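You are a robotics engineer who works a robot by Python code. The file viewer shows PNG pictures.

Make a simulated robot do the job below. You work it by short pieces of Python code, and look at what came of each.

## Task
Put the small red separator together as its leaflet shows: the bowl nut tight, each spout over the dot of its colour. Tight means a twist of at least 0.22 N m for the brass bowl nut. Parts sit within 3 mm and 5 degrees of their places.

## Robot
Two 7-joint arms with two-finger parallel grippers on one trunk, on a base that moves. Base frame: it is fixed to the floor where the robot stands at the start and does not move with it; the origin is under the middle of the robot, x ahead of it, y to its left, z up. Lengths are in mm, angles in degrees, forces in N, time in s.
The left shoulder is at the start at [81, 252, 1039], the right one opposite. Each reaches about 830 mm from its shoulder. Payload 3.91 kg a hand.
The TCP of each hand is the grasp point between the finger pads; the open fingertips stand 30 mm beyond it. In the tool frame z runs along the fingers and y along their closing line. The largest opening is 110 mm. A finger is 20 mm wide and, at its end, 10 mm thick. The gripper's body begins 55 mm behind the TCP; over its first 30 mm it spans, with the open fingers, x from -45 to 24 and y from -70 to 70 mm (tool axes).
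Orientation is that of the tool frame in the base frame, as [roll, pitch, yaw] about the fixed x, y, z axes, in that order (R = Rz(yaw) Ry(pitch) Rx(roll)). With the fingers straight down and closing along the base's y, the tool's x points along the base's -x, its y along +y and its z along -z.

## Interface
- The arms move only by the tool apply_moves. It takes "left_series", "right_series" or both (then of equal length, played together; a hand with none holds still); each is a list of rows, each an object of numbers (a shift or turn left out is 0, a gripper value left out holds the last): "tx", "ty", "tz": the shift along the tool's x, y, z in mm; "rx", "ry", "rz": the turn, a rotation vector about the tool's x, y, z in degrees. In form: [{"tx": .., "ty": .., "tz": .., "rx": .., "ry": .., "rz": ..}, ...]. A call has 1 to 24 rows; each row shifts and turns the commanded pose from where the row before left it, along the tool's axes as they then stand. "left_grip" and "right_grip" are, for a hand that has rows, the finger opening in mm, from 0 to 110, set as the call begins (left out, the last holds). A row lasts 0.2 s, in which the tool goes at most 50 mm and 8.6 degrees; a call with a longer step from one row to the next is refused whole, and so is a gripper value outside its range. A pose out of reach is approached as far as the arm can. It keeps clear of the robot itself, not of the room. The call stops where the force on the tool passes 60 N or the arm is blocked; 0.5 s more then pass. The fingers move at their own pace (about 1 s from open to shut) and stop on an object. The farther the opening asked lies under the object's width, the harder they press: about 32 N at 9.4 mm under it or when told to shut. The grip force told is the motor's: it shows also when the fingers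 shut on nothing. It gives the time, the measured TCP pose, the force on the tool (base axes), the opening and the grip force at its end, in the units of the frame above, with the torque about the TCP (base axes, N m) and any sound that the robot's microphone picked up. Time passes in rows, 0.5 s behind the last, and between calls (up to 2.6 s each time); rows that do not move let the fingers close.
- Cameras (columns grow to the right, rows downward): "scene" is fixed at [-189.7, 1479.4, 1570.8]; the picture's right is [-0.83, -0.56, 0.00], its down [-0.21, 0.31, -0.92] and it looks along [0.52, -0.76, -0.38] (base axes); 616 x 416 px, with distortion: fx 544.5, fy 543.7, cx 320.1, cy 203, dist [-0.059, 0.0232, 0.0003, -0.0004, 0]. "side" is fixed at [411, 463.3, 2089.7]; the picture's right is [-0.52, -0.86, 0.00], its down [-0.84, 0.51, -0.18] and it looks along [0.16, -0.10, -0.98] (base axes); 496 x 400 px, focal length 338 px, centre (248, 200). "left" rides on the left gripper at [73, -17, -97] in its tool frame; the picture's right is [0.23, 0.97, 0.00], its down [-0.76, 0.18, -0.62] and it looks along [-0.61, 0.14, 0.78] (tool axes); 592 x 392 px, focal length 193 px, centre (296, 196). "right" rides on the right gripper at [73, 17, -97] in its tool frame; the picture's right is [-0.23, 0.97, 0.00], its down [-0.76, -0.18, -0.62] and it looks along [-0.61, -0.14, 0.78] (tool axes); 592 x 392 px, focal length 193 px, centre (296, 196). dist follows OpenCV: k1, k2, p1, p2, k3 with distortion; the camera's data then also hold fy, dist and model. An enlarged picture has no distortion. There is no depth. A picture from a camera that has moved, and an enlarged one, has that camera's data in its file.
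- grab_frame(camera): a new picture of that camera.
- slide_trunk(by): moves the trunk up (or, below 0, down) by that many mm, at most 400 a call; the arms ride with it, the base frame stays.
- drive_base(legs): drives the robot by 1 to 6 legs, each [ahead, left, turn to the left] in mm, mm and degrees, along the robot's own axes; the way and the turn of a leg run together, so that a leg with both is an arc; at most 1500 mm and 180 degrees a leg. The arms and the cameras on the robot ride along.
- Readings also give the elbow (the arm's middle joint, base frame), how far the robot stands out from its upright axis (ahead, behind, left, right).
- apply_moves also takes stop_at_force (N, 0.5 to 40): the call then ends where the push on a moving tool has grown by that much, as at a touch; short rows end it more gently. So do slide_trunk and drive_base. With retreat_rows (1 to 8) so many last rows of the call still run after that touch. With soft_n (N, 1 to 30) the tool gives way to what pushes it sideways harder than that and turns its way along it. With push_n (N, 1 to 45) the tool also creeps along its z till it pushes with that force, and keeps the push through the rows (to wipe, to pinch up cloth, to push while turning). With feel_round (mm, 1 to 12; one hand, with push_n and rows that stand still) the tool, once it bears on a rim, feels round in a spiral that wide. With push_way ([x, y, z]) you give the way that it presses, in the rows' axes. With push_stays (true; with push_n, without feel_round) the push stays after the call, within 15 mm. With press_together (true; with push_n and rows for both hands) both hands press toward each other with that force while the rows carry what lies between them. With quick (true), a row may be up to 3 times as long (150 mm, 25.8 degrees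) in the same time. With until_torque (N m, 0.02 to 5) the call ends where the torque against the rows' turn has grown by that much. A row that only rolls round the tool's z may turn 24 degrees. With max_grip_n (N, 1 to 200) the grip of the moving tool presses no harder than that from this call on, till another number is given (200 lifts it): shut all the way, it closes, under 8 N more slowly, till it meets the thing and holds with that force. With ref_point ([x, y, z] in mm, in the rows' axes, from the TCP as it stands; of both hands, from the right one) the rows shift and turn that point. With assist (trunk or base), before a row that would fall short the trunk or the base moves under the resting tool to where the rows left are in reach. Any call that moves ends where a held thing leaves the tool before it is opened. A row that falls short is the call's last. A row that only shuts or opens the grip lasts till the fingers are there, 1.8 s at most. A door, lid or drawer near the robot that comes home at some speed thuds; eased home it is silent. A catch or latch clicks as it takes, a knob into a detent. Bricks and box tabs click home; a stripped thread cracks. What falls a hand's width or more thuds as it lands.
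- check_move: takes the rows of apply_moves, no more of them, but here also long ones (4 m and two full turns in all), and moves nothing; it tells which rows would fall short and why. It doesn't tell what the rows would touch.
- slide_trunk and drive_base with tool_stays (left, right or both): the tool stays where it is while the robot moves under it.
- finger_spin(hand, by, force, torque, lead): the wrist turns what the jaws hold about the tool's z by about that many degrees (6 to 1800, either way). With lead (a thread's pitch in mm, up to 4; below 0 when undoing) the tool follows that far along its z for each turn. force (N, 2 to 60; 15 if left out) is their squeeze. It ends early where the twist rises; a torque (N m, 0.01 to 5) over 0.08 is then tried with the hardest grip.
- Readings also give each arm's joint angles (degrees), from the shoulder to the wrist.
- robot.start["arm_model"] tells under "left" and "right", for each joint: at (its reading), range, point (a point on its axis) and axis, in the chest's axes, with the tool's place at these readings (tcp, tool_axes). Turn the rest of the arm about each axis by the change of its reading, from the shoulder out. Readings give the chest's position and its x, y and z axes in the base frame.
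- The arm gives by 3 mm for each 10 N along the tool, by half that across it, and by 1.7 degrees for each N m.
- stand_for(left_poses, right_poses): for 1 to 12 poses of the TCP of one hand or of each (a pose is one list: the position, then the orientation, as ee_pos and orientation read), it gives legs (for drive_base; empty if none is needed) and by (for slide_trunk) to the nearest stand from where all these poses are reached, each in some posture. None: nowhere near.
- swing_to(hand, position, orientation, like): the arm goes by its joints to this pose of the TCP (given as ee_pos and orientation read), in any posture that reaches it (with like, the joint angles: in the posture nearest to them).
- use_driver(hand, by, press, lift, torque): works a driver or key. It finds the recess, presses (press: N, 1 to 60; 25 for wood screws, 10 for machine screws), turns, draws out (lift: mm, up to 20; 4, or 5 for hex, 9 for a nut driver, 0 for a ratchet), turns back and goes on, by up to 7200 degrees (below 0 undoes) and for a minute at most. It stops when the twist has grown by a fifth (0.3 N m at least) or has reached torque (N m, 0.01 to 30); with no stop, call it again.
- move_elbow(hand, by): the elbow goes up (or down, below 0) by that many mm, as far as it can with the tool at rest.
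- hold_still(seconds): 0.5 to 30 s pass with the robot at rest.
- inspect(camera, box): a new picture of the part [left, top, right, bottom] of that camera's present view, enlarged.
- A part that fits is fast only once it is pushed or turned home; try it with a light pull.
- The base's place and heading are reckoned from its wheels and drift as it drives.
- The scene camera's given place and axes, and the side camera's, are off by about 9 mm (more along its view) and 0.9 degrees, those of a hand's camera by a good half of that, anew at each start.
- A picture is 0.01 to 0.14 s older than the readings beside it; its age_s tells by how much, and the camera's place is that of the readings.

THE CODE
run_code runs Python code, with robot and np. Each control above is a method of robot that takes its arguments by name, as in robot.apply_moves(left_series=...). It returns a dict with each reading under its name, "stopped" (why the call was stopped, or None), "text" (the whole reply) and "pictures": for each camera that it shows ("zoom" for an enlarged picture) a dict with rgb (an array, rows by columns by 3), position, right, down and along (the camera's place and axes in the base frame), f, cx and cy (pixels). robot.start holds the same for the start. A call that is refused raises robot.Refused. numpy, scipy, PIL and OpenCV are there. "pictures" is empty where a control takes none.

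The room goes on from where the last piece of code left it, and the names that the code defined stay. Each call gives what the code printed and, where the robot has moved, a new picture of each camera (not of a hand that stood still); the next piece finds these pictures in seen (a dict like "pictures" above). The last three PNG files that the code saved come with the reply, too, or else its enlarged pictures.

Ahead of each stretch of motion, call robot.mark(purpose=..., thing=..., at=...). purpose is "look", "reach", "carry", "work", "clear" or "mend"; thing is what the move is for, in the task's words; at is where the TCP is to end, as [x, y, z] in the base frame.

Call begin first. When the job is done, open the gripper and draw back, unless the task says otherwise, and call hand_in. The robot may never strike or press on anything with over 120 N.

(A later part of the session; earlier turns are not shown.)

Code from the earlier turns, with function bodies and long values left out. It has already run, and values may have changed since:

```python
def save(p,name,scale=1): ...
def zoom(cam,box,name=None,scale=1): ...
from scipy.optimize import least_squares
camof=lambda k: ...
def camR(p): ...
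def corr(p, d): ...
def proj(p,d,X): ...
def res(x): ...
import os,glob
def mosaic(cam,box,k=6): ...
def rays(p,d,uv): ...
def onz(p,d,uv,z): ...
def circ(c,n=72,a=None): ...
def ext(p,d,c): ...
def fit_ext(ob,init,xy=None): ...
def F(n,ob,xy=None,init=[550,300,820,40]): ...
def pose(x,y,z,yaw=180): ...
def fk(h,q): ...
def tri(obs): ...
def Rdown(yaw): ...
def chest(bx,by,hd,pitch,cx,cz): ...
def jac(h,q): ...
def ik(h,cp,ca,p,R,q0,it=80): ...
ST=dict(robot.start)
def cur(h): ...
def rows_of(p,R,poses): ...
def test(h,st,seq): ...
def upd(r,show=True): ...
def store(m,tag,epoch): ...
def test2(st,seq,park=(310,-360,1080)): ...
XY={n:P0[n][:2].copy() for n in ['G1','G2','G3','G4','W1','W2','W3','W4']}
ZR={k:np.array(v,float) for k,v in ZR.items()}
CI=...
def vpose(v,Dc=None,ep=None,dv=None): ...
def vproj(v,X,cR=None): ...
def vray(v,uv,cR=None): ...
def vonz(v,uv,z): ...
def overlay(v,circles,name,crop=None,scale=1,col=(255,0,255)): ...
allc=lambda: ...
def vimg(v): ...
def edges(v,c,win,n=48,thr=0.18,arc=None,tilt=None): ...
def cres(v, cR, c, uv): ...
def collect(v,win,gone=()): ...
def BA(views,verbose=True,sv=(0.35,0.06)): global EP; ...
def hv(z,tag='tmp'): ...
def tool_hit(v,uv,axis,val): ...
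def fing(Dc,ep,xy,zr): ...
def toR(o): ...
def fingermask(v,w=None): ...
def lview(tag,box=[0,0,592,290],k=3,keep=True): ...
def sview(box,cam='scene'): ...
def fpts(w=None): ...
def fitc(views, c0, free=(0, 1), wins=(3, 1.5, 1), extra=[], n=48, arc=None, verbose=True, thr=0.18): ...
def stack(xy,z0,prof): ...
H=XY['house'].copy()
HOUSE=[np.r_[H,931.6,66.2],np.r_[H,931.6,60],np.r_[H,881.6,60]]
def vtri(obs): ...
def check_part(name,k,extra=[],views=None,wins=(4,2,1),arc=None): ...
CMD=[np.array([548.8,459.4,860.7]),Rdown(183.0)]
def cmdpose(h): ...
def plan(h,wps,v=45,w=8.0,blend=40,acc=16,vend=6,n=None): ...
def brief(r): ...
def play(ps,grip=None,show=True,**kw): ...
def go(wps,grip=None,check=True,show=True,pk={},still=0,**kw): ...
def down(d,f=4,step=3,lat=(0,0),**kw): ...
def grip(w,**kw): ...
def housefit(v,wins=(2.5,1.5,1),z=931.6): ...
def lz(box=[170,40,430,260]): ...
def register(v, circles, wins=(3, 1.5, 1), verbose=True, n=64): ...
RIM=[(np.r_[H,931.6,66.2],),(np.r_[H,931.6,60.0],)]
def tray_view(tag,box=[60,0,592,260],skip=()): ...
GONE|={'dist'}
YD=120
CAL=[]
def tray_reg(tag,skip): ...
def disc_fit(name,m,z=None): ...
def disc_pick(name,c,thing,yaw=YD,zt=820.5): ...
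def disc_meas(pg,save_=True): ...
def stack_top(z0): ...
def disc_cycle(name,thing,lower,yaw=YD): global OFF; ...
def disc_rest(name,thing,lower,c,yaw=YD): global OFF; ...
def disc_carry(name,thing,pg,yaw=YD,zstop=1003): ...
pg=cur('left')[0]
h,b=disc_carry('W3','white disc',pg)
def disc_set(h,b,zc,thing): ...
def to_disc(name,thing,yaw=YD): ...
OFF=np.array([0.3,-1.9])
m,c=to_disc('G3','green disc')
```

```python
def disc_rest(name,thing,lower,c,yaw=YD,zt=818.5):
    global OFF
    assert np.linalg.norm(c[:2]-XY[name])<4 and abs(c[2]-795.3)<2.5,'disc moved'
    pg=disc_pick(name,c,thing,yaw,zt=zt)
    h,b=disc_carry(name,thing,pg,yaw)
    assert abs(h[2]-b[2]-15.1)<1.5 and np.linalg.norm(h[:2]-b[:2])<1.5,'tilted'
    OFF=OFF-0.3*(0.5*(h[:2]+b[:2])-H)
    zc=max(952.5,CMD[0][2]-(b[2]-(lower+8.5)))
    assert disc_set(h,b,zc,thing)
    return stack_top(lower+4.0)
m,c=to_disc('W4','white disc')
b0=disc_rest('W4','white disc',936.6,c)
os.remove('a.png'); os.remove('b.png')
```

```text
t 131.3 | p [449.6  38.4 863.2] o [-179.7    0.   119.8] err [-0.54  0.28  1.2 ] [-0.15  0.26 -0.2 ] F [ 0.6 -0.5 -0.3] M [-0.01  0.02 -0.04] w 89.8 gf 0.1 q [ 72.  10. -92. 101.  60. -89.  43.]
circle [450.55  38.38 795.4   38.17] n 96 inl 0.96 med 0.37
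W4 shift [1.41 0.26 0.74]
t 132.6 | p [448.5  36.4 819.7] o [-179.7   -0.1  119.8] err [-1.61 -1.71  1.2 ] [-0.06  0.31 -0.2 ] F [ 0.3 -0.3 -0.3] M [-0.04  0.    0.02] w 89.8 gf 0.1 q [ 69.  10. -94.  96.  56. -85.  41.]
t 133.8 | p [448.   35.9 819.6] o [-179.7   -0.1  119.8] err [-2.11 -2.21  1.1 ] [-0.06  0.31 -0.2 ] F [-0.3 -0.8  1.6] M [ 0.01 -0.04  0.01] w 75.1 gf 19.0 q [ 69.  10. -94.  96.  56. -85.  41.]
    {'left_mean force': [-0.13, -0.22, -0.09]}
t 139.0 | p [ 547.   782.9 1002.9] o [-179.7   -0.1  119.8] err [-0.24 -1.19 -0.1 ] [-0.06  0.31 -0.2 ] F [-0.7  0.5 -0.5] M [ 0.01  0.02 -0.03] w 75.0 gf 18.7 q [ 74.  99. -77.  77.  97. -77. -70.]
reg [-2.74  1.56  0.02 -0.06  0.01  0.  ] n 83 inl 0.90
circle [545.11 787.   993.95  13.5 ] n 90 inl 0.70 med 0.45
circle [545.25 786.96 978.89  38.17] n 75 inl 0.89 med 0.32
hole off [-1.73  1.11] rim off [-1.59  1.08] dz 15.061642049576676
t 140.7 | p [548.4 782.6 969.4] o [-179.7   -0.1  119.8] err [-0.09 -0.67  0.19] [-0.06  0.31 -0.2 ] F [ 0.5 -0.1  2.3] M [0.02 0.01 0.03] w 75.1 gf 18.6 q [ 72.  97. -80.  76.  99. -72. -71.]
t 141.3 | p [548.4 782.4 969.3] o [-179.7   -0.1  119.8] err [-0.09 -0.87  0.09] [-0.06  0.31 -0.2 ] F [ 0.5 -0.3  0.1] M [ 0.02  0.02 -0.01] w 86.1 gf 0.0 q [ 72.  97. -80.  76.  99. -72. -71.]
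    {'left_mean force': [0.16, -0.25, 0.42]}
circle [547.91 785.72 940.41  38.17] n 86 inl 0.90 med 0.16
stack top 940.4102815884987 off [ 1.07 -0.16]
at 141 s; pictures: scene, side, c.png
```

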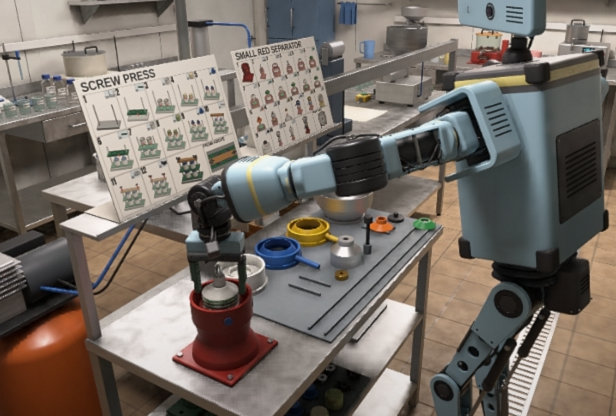

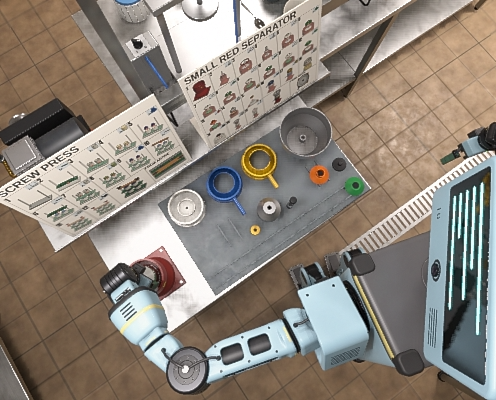

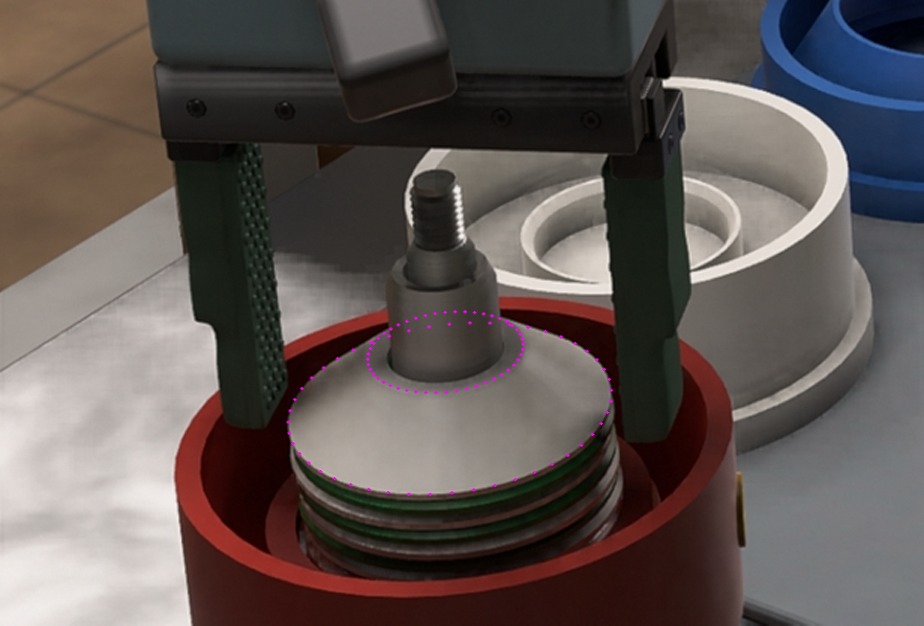

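```python
m,c=to_disc('G4','green disc')
b0=disc_rest('G4','green disc',940.5,c)
os.remove('a.png'); os.remove('b.png')
```

```text
t 146.5 | p [454.8 -54.  865.2] o [-179.7   -0.1  119.8] err [-0.4  -2.01  3.2 ] [-0.06  0.31 -0.2 ] F [ 0.1  0.5 -0.4] M [0.01 0.02 0.  ] w 90.0 gf 0.1 q [ 74.  -5. -91.  81.  62. -87.  39.]
circle [456.04 -51.   796.44  38.17] n 96 inl 0.99 med 0.35
G4 shift [1.85 0.99 1.79]
t 147.8 | p [453.3 -53.5 821.3] o [-179.7   -0.1  119.8] err [-2.02 -3.    2.8 ] [-0.06  0.31 -0.2 ] F [ 0.  -0.4 -0.1] M [ 0.03  0.02 -0.01] w 90.0 gf 0.1 q [ 71.  -6. -94.  76.  60. -82.  37.]
t 149.0 | p [453.3 -53.5 821.1] o [-179.7   -0.1  119.8] err [-2.02 -3.    2.6 ] [-0.06  0.31 -0.2 ] F [0.1 0.2 0.3] M [-0.02  0.03 -0.01] w 75.1 gf 19.6 q [ 71.  -6. -94.  76.  60. -82.  37.]
    {'left_mean force': [0.02, -0.01, 0.12]}
t 154.3 | p [ 548.5  783.4 1005.4] o [-179.8   -0.3  120.2] err [ 0.76 -0.36 -3.4 ] [0.16 0.32 0.2 ] F [ 0.4  0.6 -0.4] M [ 0.   -0.01  0.02] w 75.0 gf 18.8 q [ 73.  99. -74.  78.  97. -78. -70.]
t 154.7 | p [549.1 783.2 999.1] o [-179.8   -0.2  120.2] err [ 1.36 -0.56 -3.9 ] [0.07 0.27 0.2 ] F [-0.1 -0.9  0.1] M [0.01 0.02 0.03] w 75.0 gf 19.0 q [ 73.  99. -75.  77.  97. -77. -70.]
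reg [ 0.33 -0.08 -2.78  0.    0.07 -0.  ] n 45 inl 0.40
circle [545.4  783.77 988.78  13.5 ] n 45 inl 0.60 med 0.72
circle [547.06 785.48 974.55  38.17] n 52 inl 0.52 med 0.93
hole off [-1.44 -2.12] rim off [ 0.22 -0.4 ] dz 14.22998693290674
Traceback (most recent call last):
  File "code55", line 3, in <module>
    b0=disc_rest('G4','green disc',940.5,c)
  File "code54", line 7, in disc_rest
    assert abs(h[2]-b[2]-15.1)<1.5 and np.linalg.norm(h[:2]-b[:2])<1.5,'tilted'
           ^^^^^^^^^^^^^^^^^^^^^^^^^^^^^^^^^^^^^^^^^^^^^^^^^^^^^^^^^^^
AssertionError: tilted
at 155 s; pictures: scene, left, side, a.png, b.png
```

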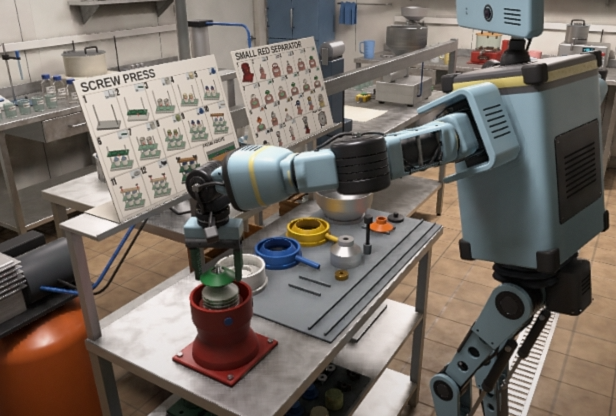

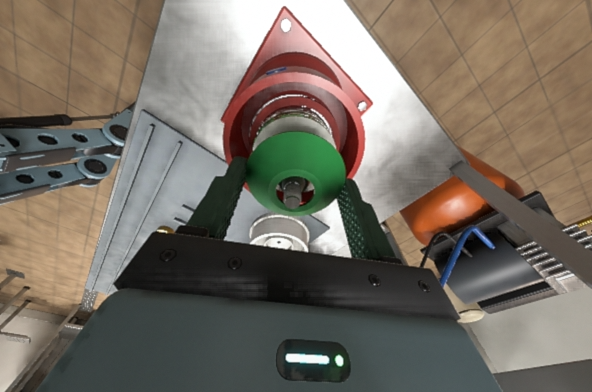

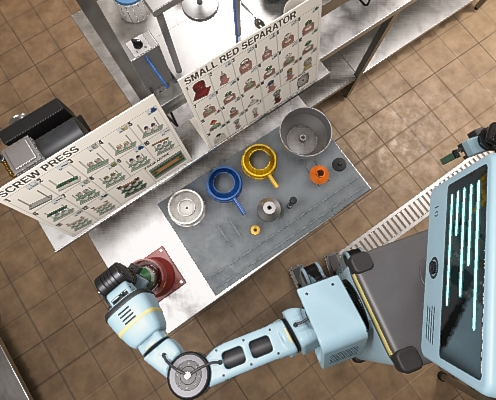

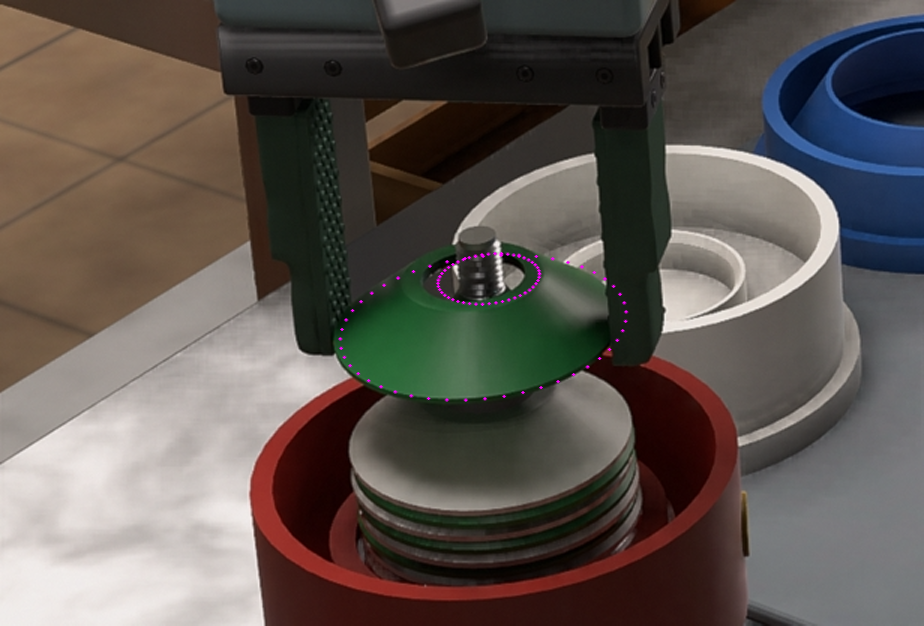

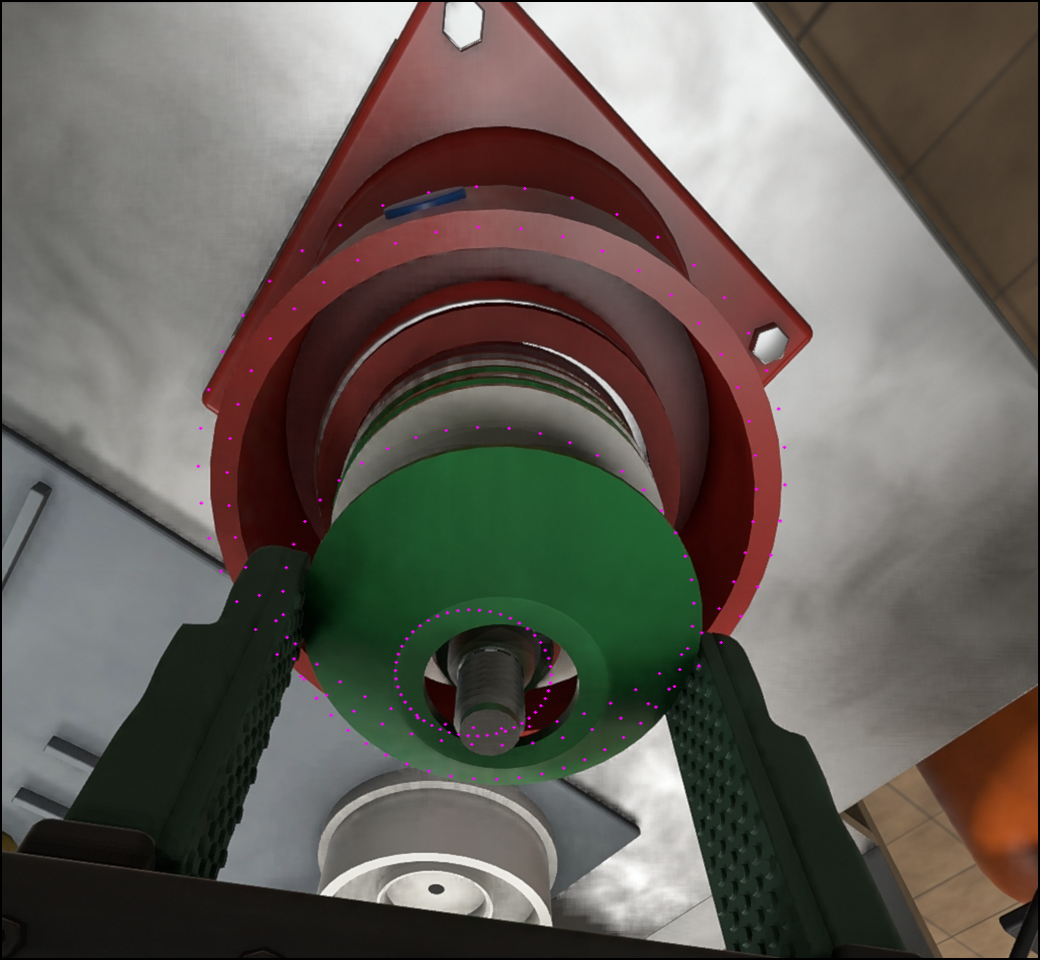

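```python
def register(v,circles,wins=(2,1.2,1),verbose=True,n=64,starts=None):
    if starts is None:
        tx=v['Rt'][:,0]; s0=tx*2.3
        starts=[s0+np.array([a,b,0]) for a,b in[(0,0),(2,0),(-2,0),(0,2),(0,-2)]]
    best=None
    for s0 in starts:
        v['dv']=np.r_[s0,0,0,0]
        for win in (2,1.2,1):
            E=[(c[0],edges(v,c[0],win,n=n,arc=c[1] if len(c)>1 else None)) for c in circles]; E=[e for e in E if len(e[1])>4]
            def rs(x):
                cR=vpose(v,dv=x); e=np.concatenate([cres(v,cR,c,e) for c,e in E])/0.7
                return np.r_[np.sign(e)*np.sqrt(np.log1p(e*e)),x/np.array([3,3,3,.12,.12,.12])]
            s=least_squares(rs,v['dv'],max_nfev=15); v['dv']=s.x
        sc=np.sum(np.abs(s.fun[:-6])<0.8)
        if best is None or sc>best[0]: best=(sc,s.x.copy(),len(s.fun)-6)
    v['dv']=best[1]
    if verbose: print('reg',best[1],'inl',best[0],'of',best[2])
    return best[1]
h,b=disc_meas(np.array([453.3,-53.5,821.1]))
```

```text
reg [-2.84  2.05  0.02 -0.01  0.02  0.  ] inl 60 of 83
circle [548.34 786.41 989.96  13.5 ] n 87 inl 0.67 med 0.51
circle [548.34 786.56 975.09  38.17] n 75 inl 0.77 med 0.47
hole off [1.5  0.53] rim off [1.5  0.67] dz 14.870557368766072
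at 155 s; pictures: a.png, b.png
```

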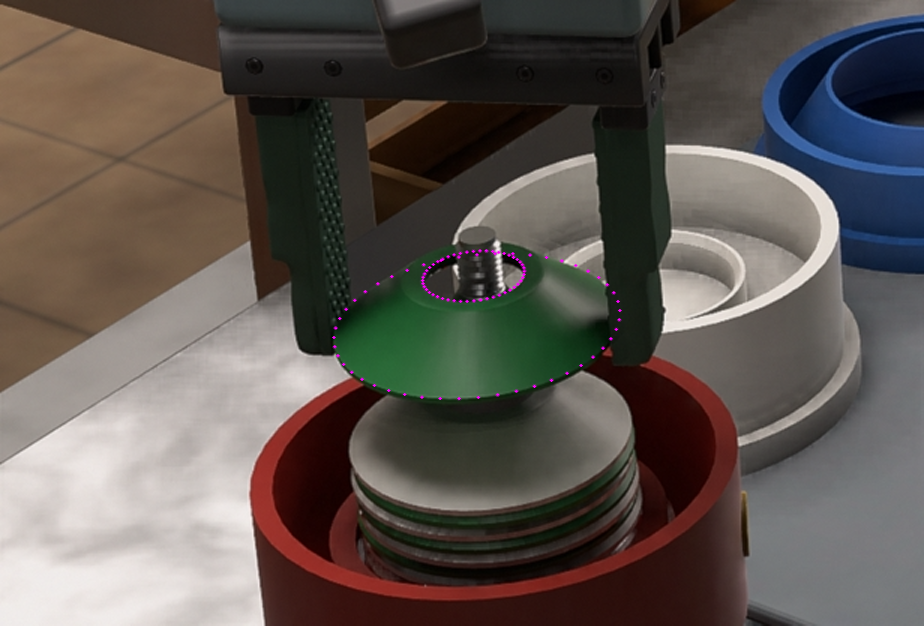

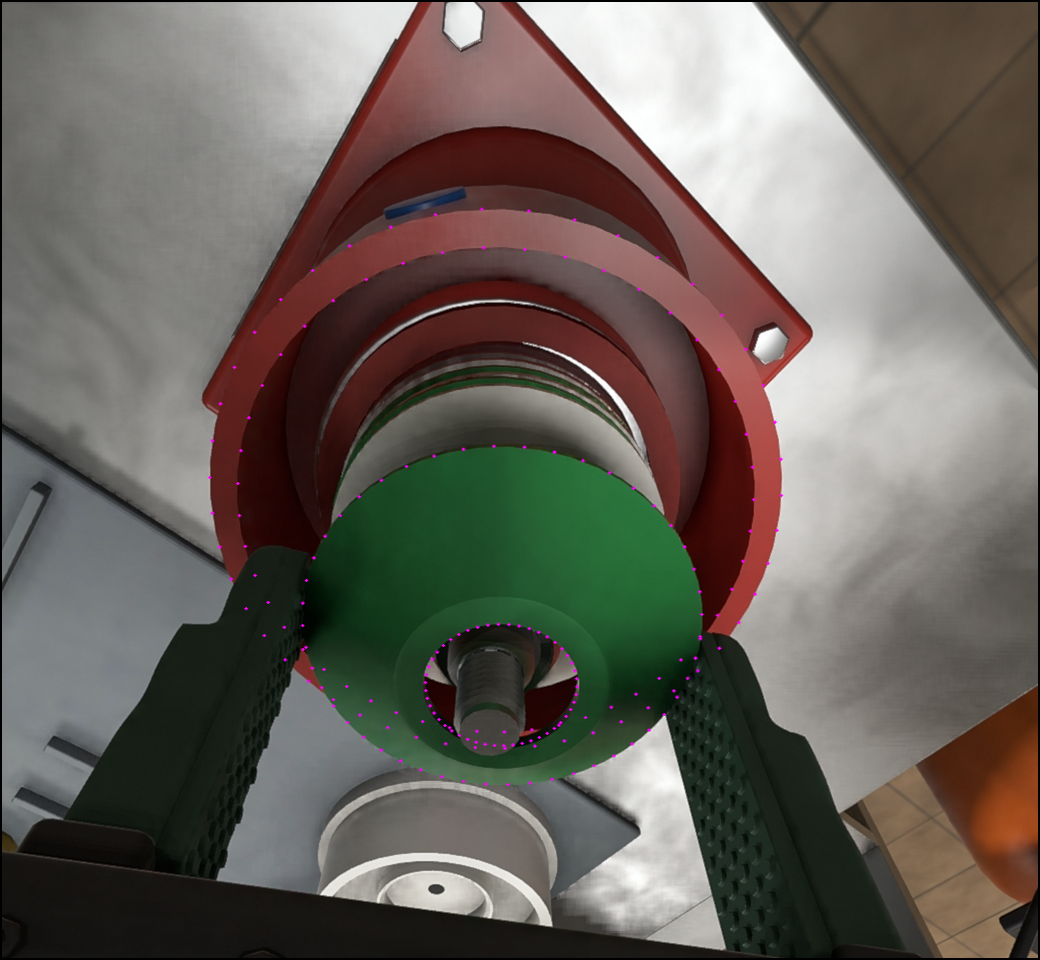

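```python
assert disc_set(h,b,975.8,'green disc')
b0=stack_top(944.5)
assert abs(b0[2]-944.5)<1.5
OR=XY['orange']; p,R=cmdpose('left')
robot.mark(purpose='reach',thing='orange top disc',at=[OR[0],OR[1],843])
r=go([((p[0],p[1],1055),None,22),((548,660,1045),123,60),((OR[0],OR[1]+35,1000),140,70),((OR[0],OR[1],885),140)],pk=dict(v=48))
m=tray_reg('overorange',0); CAL.append(m)
c=fitc([m],np.r_[OR,823.8,17.1],extra=[(0,13.5),(-29.4,38.2)],free=(0,1,2),wins=(4,2,1)); print(c[:2]-OR)
overlay(m,[np.r_[XY[n],ZR[k]] for n,k in CI if n not in GONE],'a.png')
```

```text
t 156.3 | p [547.8 782.8 975. ] o [-179.8   -0.2  120.2] err [ 1.18 -0.51 -0.8 ] [0.07 0.27 0.2 ] F [-0.1  0.3 -0.1] M [ 0.    0.02 -0.01] w 75.0 gf 19.0 q [ 71.  98. -78.  77.  98. -73. -70.]
t 156.9 | p [548.2 783.3 974.8] o [-179.8   -0.2  119.6] err [ 1.58 -0.01 -1.  ] [ 0.07  0.27 -0.4 ] F [ 1.  -0.7  0.3] M [ 0.   -0.02 -0.01] w 85.7 gf 0.1 q [ 71.  98. -78.  77.  99. -73. -71.]
    {'left_mean force': [-0.07, -0.01, -0.25]}
circle [547.04 785.81 944.34  38.17] n 86 inl 0.86 med 0.16
stack top 944.3424806852488 off [ 0.2  -0.07]
t 161.6 | p [566.5  41.6 885.9] o [180.   -0.2 139.8] err [ 2.01 -0.51  0.9 ] [ 0.13  0.15 -0.2 ] F [ 0.6  0.3 -0.3] M [ 0.01  0.01 -0.03] w 85.7 gf 0.0 q [ 77.  11. -84.  85.  65. -88.  44.]
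circle [564.86  43.87 824.13  17.1 ] n 140 inl 0.99 med 0.31
[0.37 1.75]
at 162 s; pictures: scene, left, side, c.png, a.png
```

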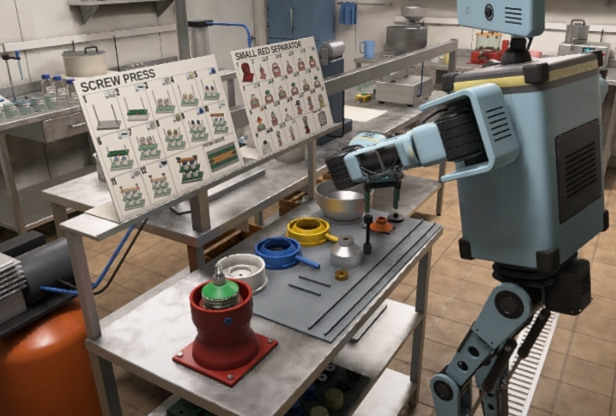

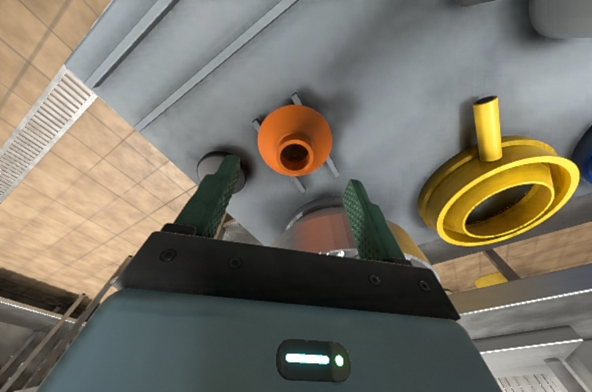

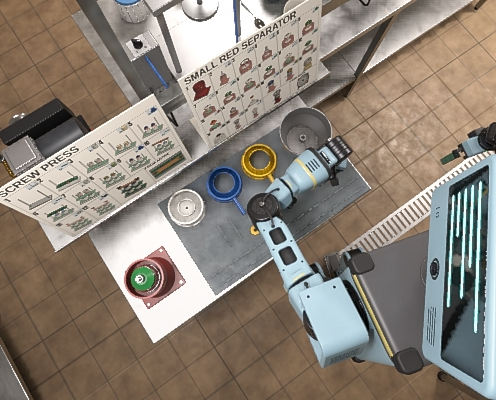

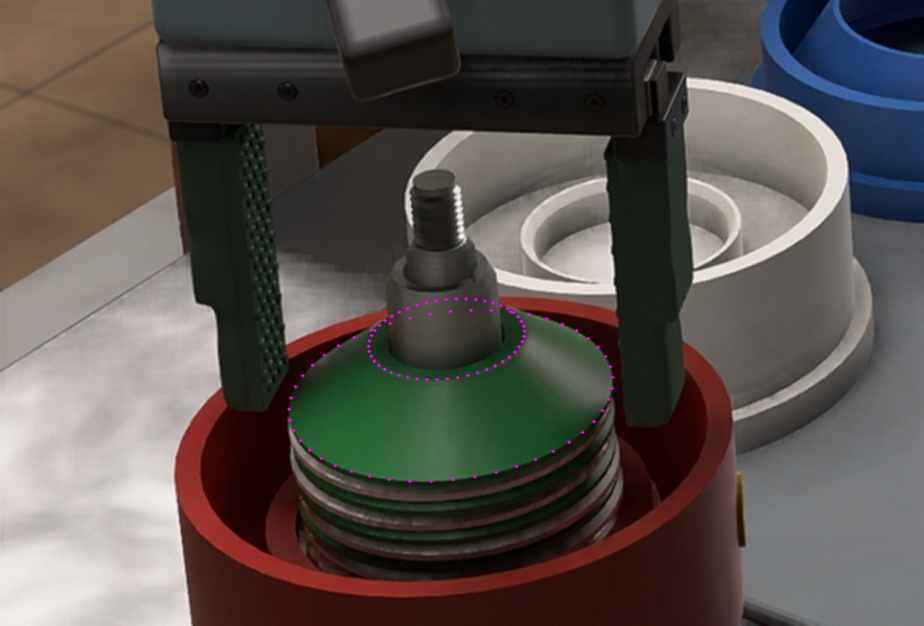

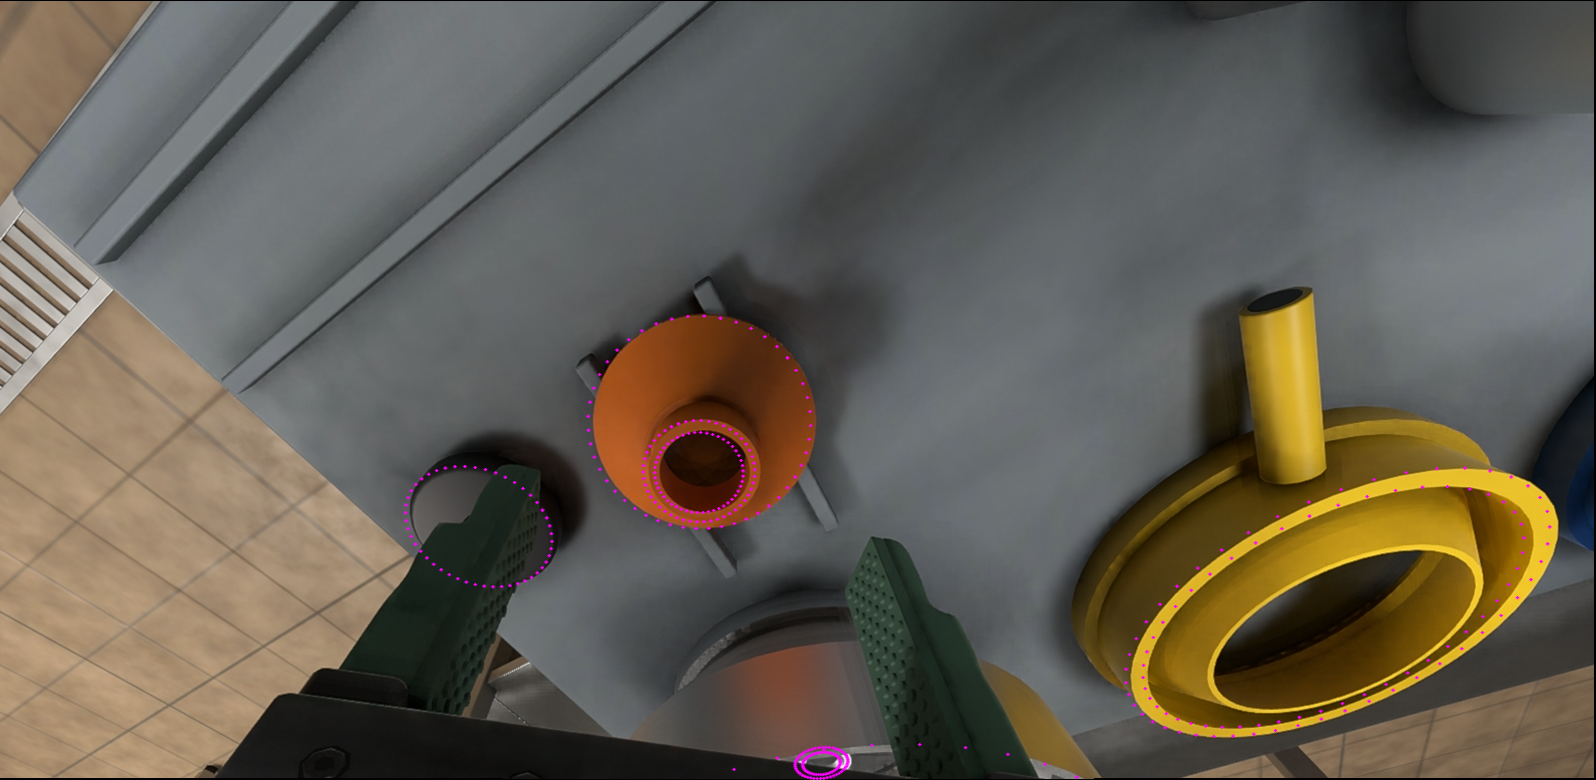

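```python
tg=0.5*(c[:2]+OR)+[-0.3,0.8]
r=go([((*tg,865),140,6),((*tg,841.5),140)],grip=48,pk=dict(v=18),max_grip_n=200)
r=grip(0,max_grip_n=22)
assert 31<ST['left_grip_width']<36
pg=cur('left')[0]; GONE.add('orange')
T=H+[0.6,-1.6]
robot.mark(purpose='carry',thing='orange top disc',at=[T[0],T[1],996])
r=go([((OR[0],OR[1]+3,990),140,50),((553,420,1050),140,100),((549,680,1074),140,50),((*T,1075),140,18),((*T,1027),140)],pk=dict(v=48))
p,R=cur('left'); z=794.4+p[2]-pg[2]
zs=sview([165,235,268,315]); m=lz([170,20,430,260]); register(m,RIM)
h=fitc([m],np.r_[H,z+29.4+.7,17.1],extra=[(0,13.5)],free=(0,1),wins=(3,1.5,1))
h=fitc([m,zs],h,extra=[(0,13.5)],free=(0,1,2),wins=(1.5,1,.7))
b=fitc([m,zs],np.r_[h[:2],h[2]-29.4,38.2],free=(0,1,2),wins=(2,1,.7))
print(h[:2]-H,b[:2]-H,h[2]-b[2])
overlay(zs,[h,b],'a.png',scale=1.5); overlay(m,[h,b]+HOUSE[:2],'b.png')
```

```text
t 162.7 | p [564.7  40.6 842.5] o [180.   -0.2 139.7] err [ 0.33 -3.19  1.  ] [ 0.13  0.15 -0.3 ] F [-0.5  0.4  0.6] M [ 0.   -0.02  0.01] w 47.9 gf 0.1 q [ 74.  10. -87.  80.  63. -83.  42.]
t 164.0 | p [563.9  40.5 843.4] o [-179.7   -0.1  140. ] err [-0.47 -3.29  1.9 ] [-0.17  0.27  0.  ] F [0.6 0.2 3.7] M [-0.03  0.02  0.01] w 32.3 gf 18.7 q [ 74.  10. -87.  80.  63. -83.  43.]
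    {'left_mean force': [-0.02, 0.07, 1.59]}
t 168.9 | p [ 547.6  783.1 1025.9] o [-179.7   -0.1  140.1] err [ 0.16 -1.18 -1.1 ] [-0.17  0.27  0.1 ] F [-0.6  0.8  0.7] M [-0.01  0.01  0.02] w 32.3 gf 18.7 q [ 76.  99. -74.  78.  96. -82. -50.]
reg [-1.48  0.35  0.16  0.01 -0.    0.  ] inl 74 of 92
circle [ 546.03  785.74 1007.     17.1 ] n 71 inl 0.48 med 1.42
circle [ 545.49  786.25 1008.13   17.1 ] n 164 inl 0.79 med 0.33
circle [545.39 786.31 979.02  38.2 ] n 73 inl 0.79 med 0.33
[-1.35  0.37] [-1.45  0.42] 29.114012240537022
at 169 s; pictures: scene, left, side, a.png, b.png
```

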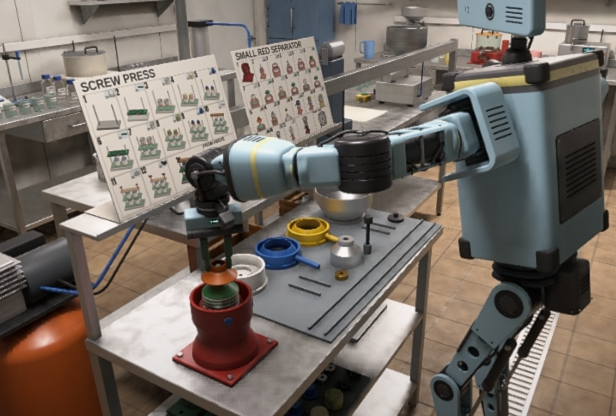

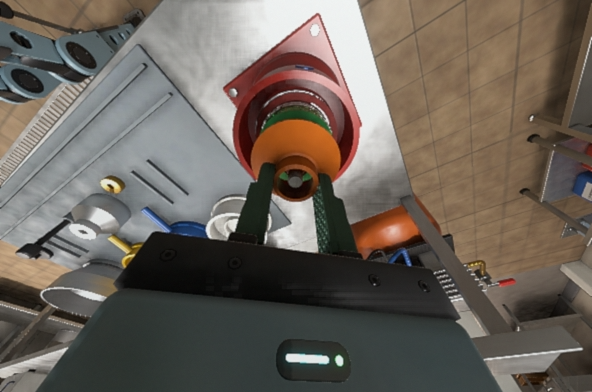

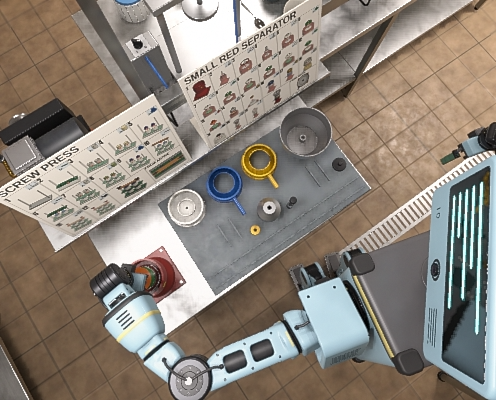

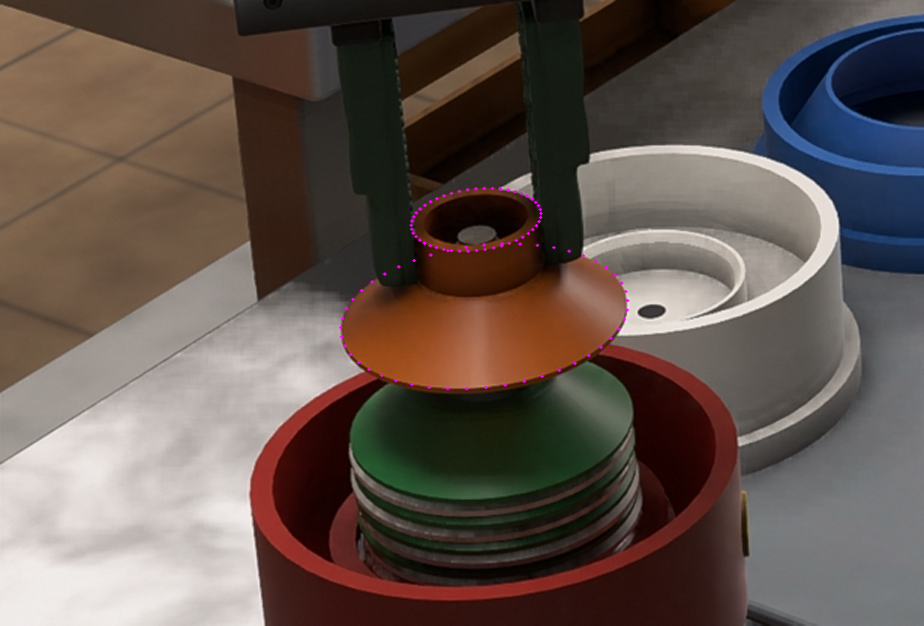

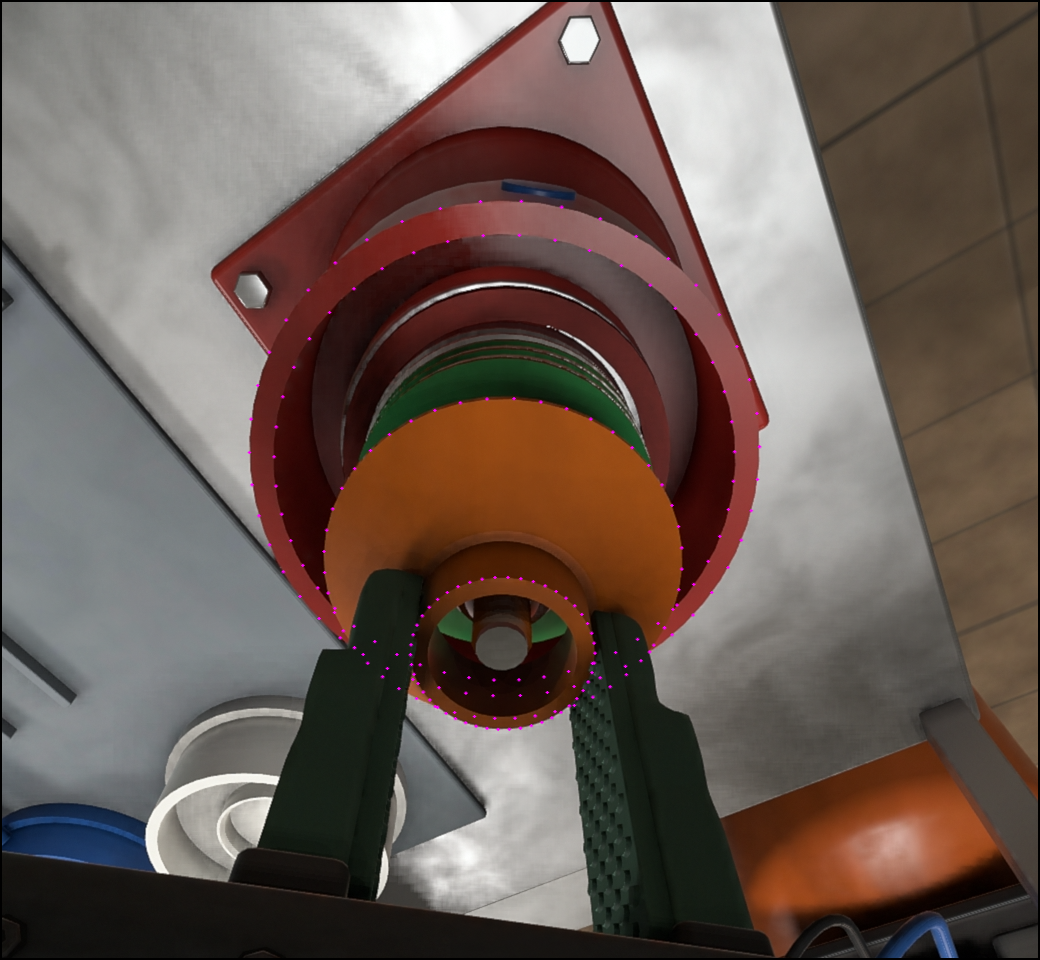

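```python
r=down(33,f=4,step=4,lat=(1.1,-0.3))
print('rim z',979+cur('left')[0][2]-1025.9)
zs=sview([170,235,273,305]); m=lz([170,20,430,260]); register(m,RIM)
b=fitc([m,zs],np.r_[H,979+cur('left')[0][2]-1025.9,38.2],free=(0,1,2),wins=(2,1,.7))
assert b[2]<950
robot.mark(purpose='clear',thing='orange top disc',at=[H[0],H[1],1055])
r=grip(50,max_grip_n=200)
HO=XY['hood']; p,R=cmdpose('left')
robot.mark(purpose='reach',thing='bowl hood',at=[HO[0],HO[1],877])
r=go([((p[0],p[1],1055),None,22),((548,660,1045),140,60),((HO[0],HO[1]+25,1000),140,60),((HO[0],HO[1],925),140)],grip=64,pk=dict(v=48))
m=tray_reg('overhood',0); CAL.append(m)
c=fitc([m],np.r_[HO,858.4,23.1],extra=[(0,8.2)],free=(0,1,2),wins=(4,2,1)); print(c[:2]-HO)
overlay(m,[np.r_[XY[n],ZR[k]] for n,k in CI if n not in GONE],'a.png')
zs=sview([170,245,273,315]); overlay(zs,[np.r_[H,948.4,38.2],np.r_[H,977.8,17.1]],'b.png',scale=2)
```

```text
t 171.4 | p [548.2 783.4 997.2] o [-179.8    0.   140.1] err [-0.34 -0.58 -0.  ] [-0.15  0.13  0.1 ] F [ 0.  -0.2  0.7] M [0.02 0.01 0.03] w 32.3 gf 18.8 q [ 74.  98. -77.  77.  98. -77. -50.]
    {'stopped in row 9 (left hand)': "the force on the tool changed by as much as was asked; the commanded pose now lies on the row's line, as far along as the tool got"}
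rim z 950.3
reg [-2.01  1.78  0.16  0.03  0.02  0.  ] inl 77 of 97
circle [547.01 785.5  948.32  38.2 ] n 73 inl 0.90 med 0.12
t 171.9 | p [548.3 783.3 997.1] o [-179.8    0.   140.1] err [-0.24 -0.68 -0.1 ] [-0.15  0.13  0.1 ] F [-0.5 -0.1  0.1] M [-0.02  0.01  0.01] w 50.1 gf 0.1 q [ 74.  98. -77.  77.  98. -77. -50.]
    {'left_mean force': [-0.23, -0.17, -0.25]}
t 175.5 | p [545.2 289.4 926.4] o [-179.9   -0.1  140.1] err [-0.23 -0.34  1.4 ] [-0.01  0.14  0.1 ] F [0.  0.5 0.3] M [ 0.03 -0.03  0.04] w 64.2 gf 0.0 q [ 71.  54. -76. 120.  69. -89.  36.]
circle [545.78 290.02 859.68  23.1 ] n 92 inl 0.79 med 0.66
[0.35 0.28]
at 176 s; pictures: scene, left, side, a.png, b.png
```

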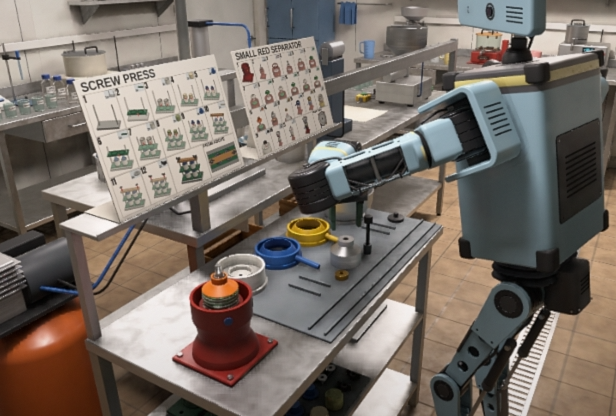

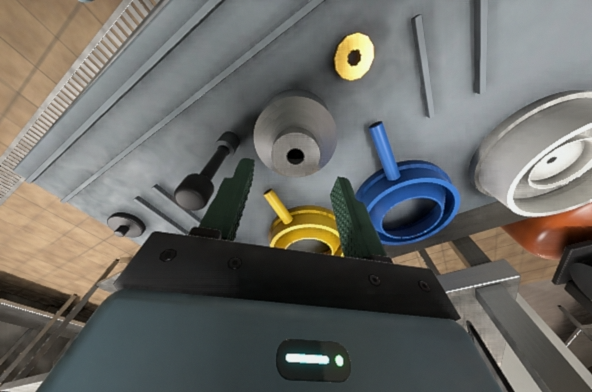

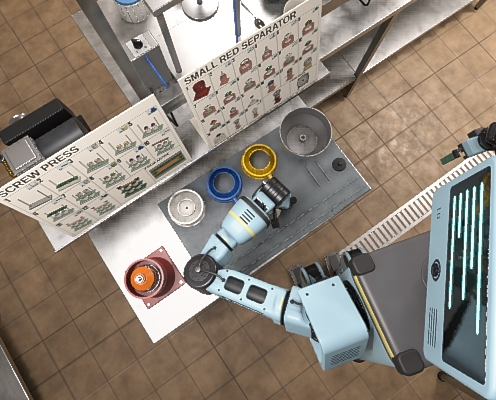

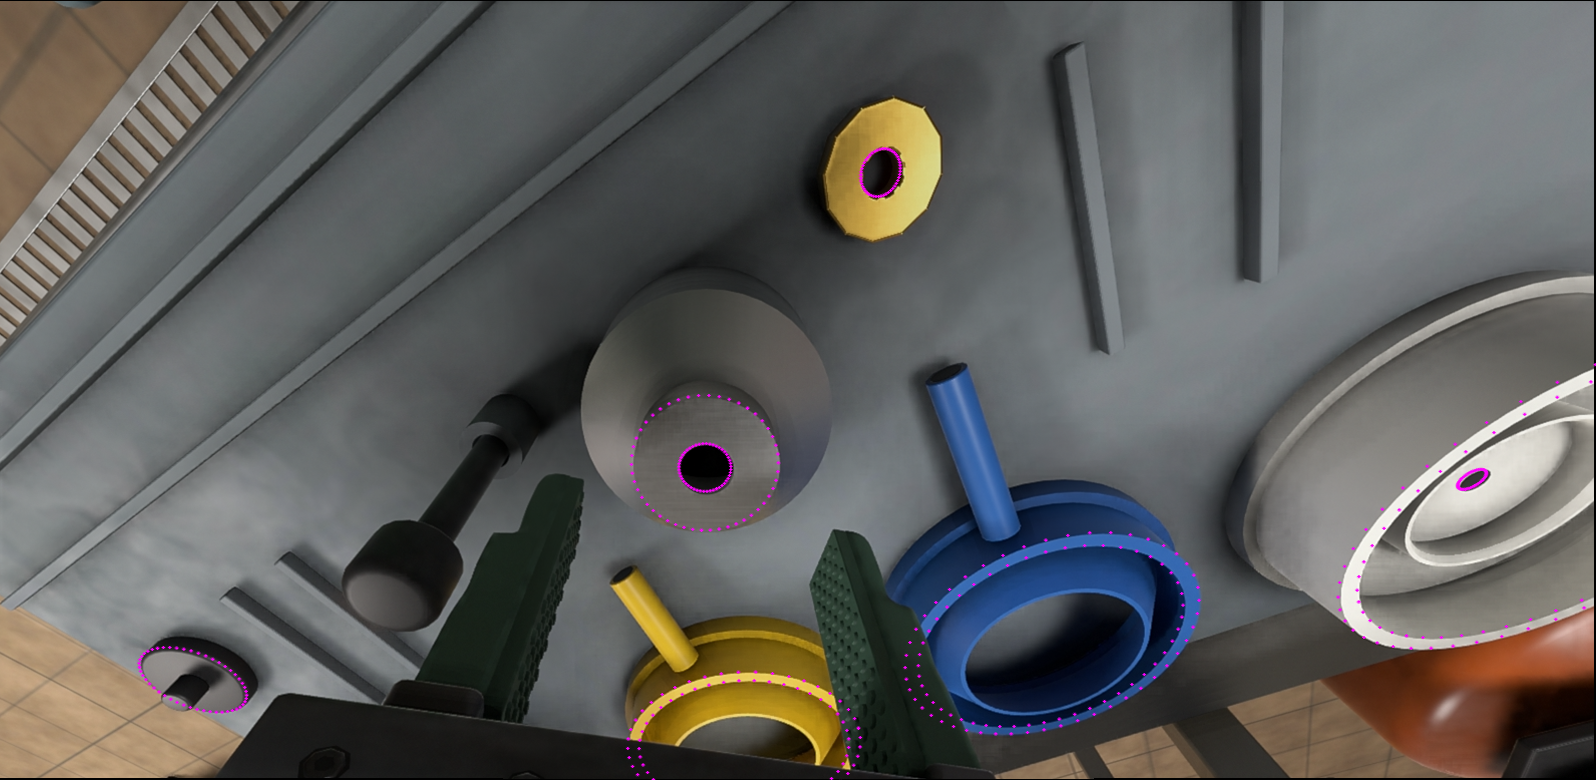

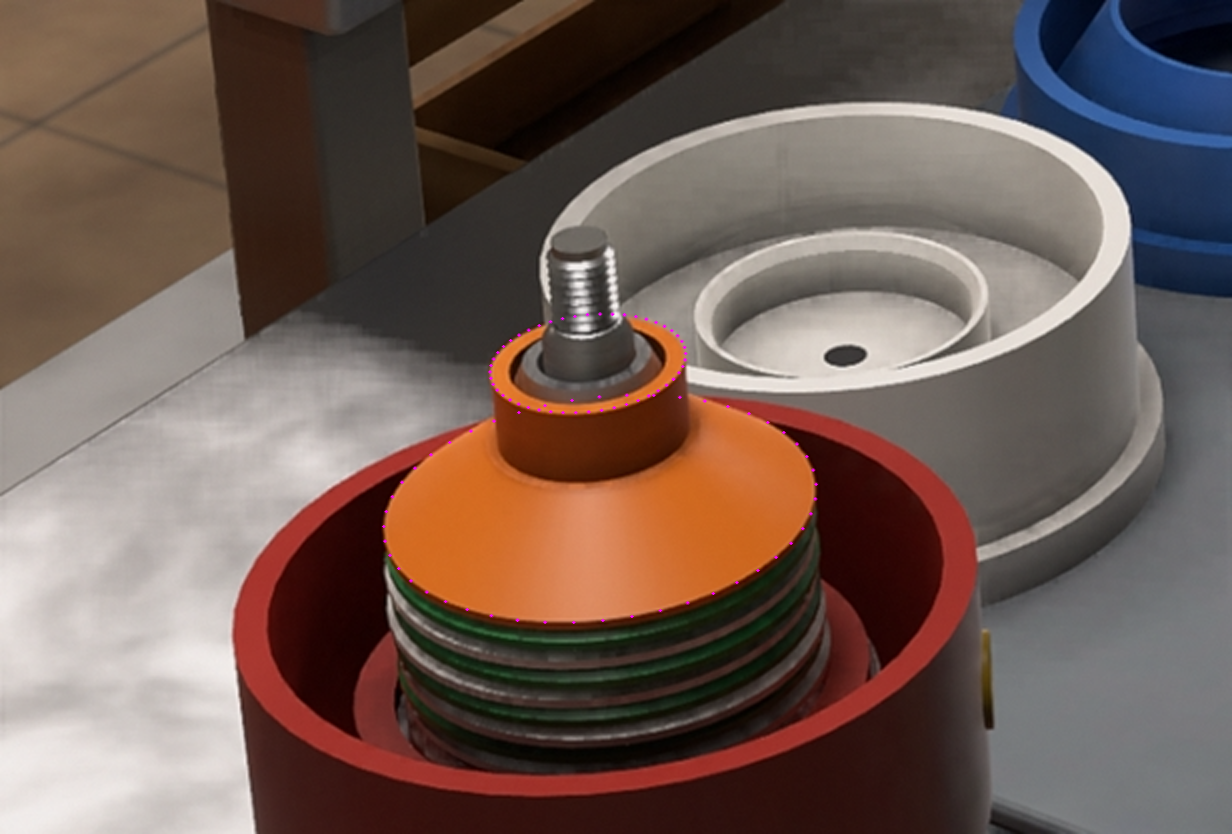

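```python
tg=0.5*(c[:2]+HO)+[-0.3,1.0]
r=go([((*tg,900),140,6),((*tg,877.7),140)],pk=dict(v=18))
r=grip(0)
assert 43<ST['left_grip_width']<48
pg=cur('left')[0]; GONE.add('hood')
T=H+[1.0,-1.8]
robot.mark(purpose='carry',thing='bowl hood',at=[T[0],T[1],1006])
r=go([((HO[0]+1,HO[1]+8,960),140,45),((548,640,1118),140,70),((*T,1120),140,20),((*T,1052),140)],pk=dict(v=45))
p,R=cur('left'); z=858.4+p[2]-pg[2]
zs=sview([165,230,268,315]); m=lz([170,20,430,260]); register(m,RIM)
h=fitc([m],np.r_[H,z+.7,23.1],free=(0,1),wins=(3,1.5,1))
h=fitc([m,zs],h,free=(0,1,2),wins=(1.5,1,.7))
b=fitc([m,zs],np.r_[h[:2],h[2]-34.3,45.2],free=(0,1,2),wins=(2,1,.7))
print(h[:2]-H,b[:2]-H,h[2]-b[2])
overlay(zs,[h,b,np.r_[h[:2],h[2]-73.5,45.2]],'a.png',scale=1.5); overlay(m,[h,b]+HOUSE[:2],'b.png')
```

```text
t 176.8 | p [546.  288.8 878.5] o [-179.8   -0.1  140.1] err [ 0.69 -2.08  0.8 ] [-0.09  0.21  0.1 ] F [ 0.7 -0.4 -0.6] M [ 0.04  0.05 -0.01] w 64.2 gf 0.0 q [ 66.  52. -78. 116.  64. -84.  34.]
t 177.8 | p [546.4 289.  878.6] o [-179.8    0.   140.3] err [ 1.09 -1.88  0.9 ] [-0.15  0.13  0.3 ] F [0.1 0.6 0.2] M [0.03 0.   0.02] w 45.0 gf 32.2 q [ 66.  52. -78. 116.  64. -84.  34.]
    {'left_mean force': [0.13, 0.22, 0.04]}
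t 181.8 | p [ 549.   782.4 1049.6] o [-179.6   -0.1  140. ] err [ 1.16 -1.68 -2.4 ] [-0.24  0.33  0.  ] F [-0.1 -0.6 -2.3] M [-0.02  0.02  0.01] w 45.0 gf 31.8 q [ 74. 100. -68.  78.  96. -85. -50.]
reg [-2.71  1.91  0.07 -0.02 -0.04  0.  ] inl 65 of 80
circle [ 547.95  785.15 1030.1    23.1 ] n 35 inl 0.69 med 0.75
circle [ 547.83  785.26 1030.32   23.1 ] n 83 inl 0.93 med 0.33
circle [547.74 785.41 996.21  45.2 ] n 66 inl 0.92 med 0.20
[ 0.99 -0.62] [ 0.9  -0.48] 34.1048486173454
at 182 s; pictures: scene, left, side, a.png, b.png
```

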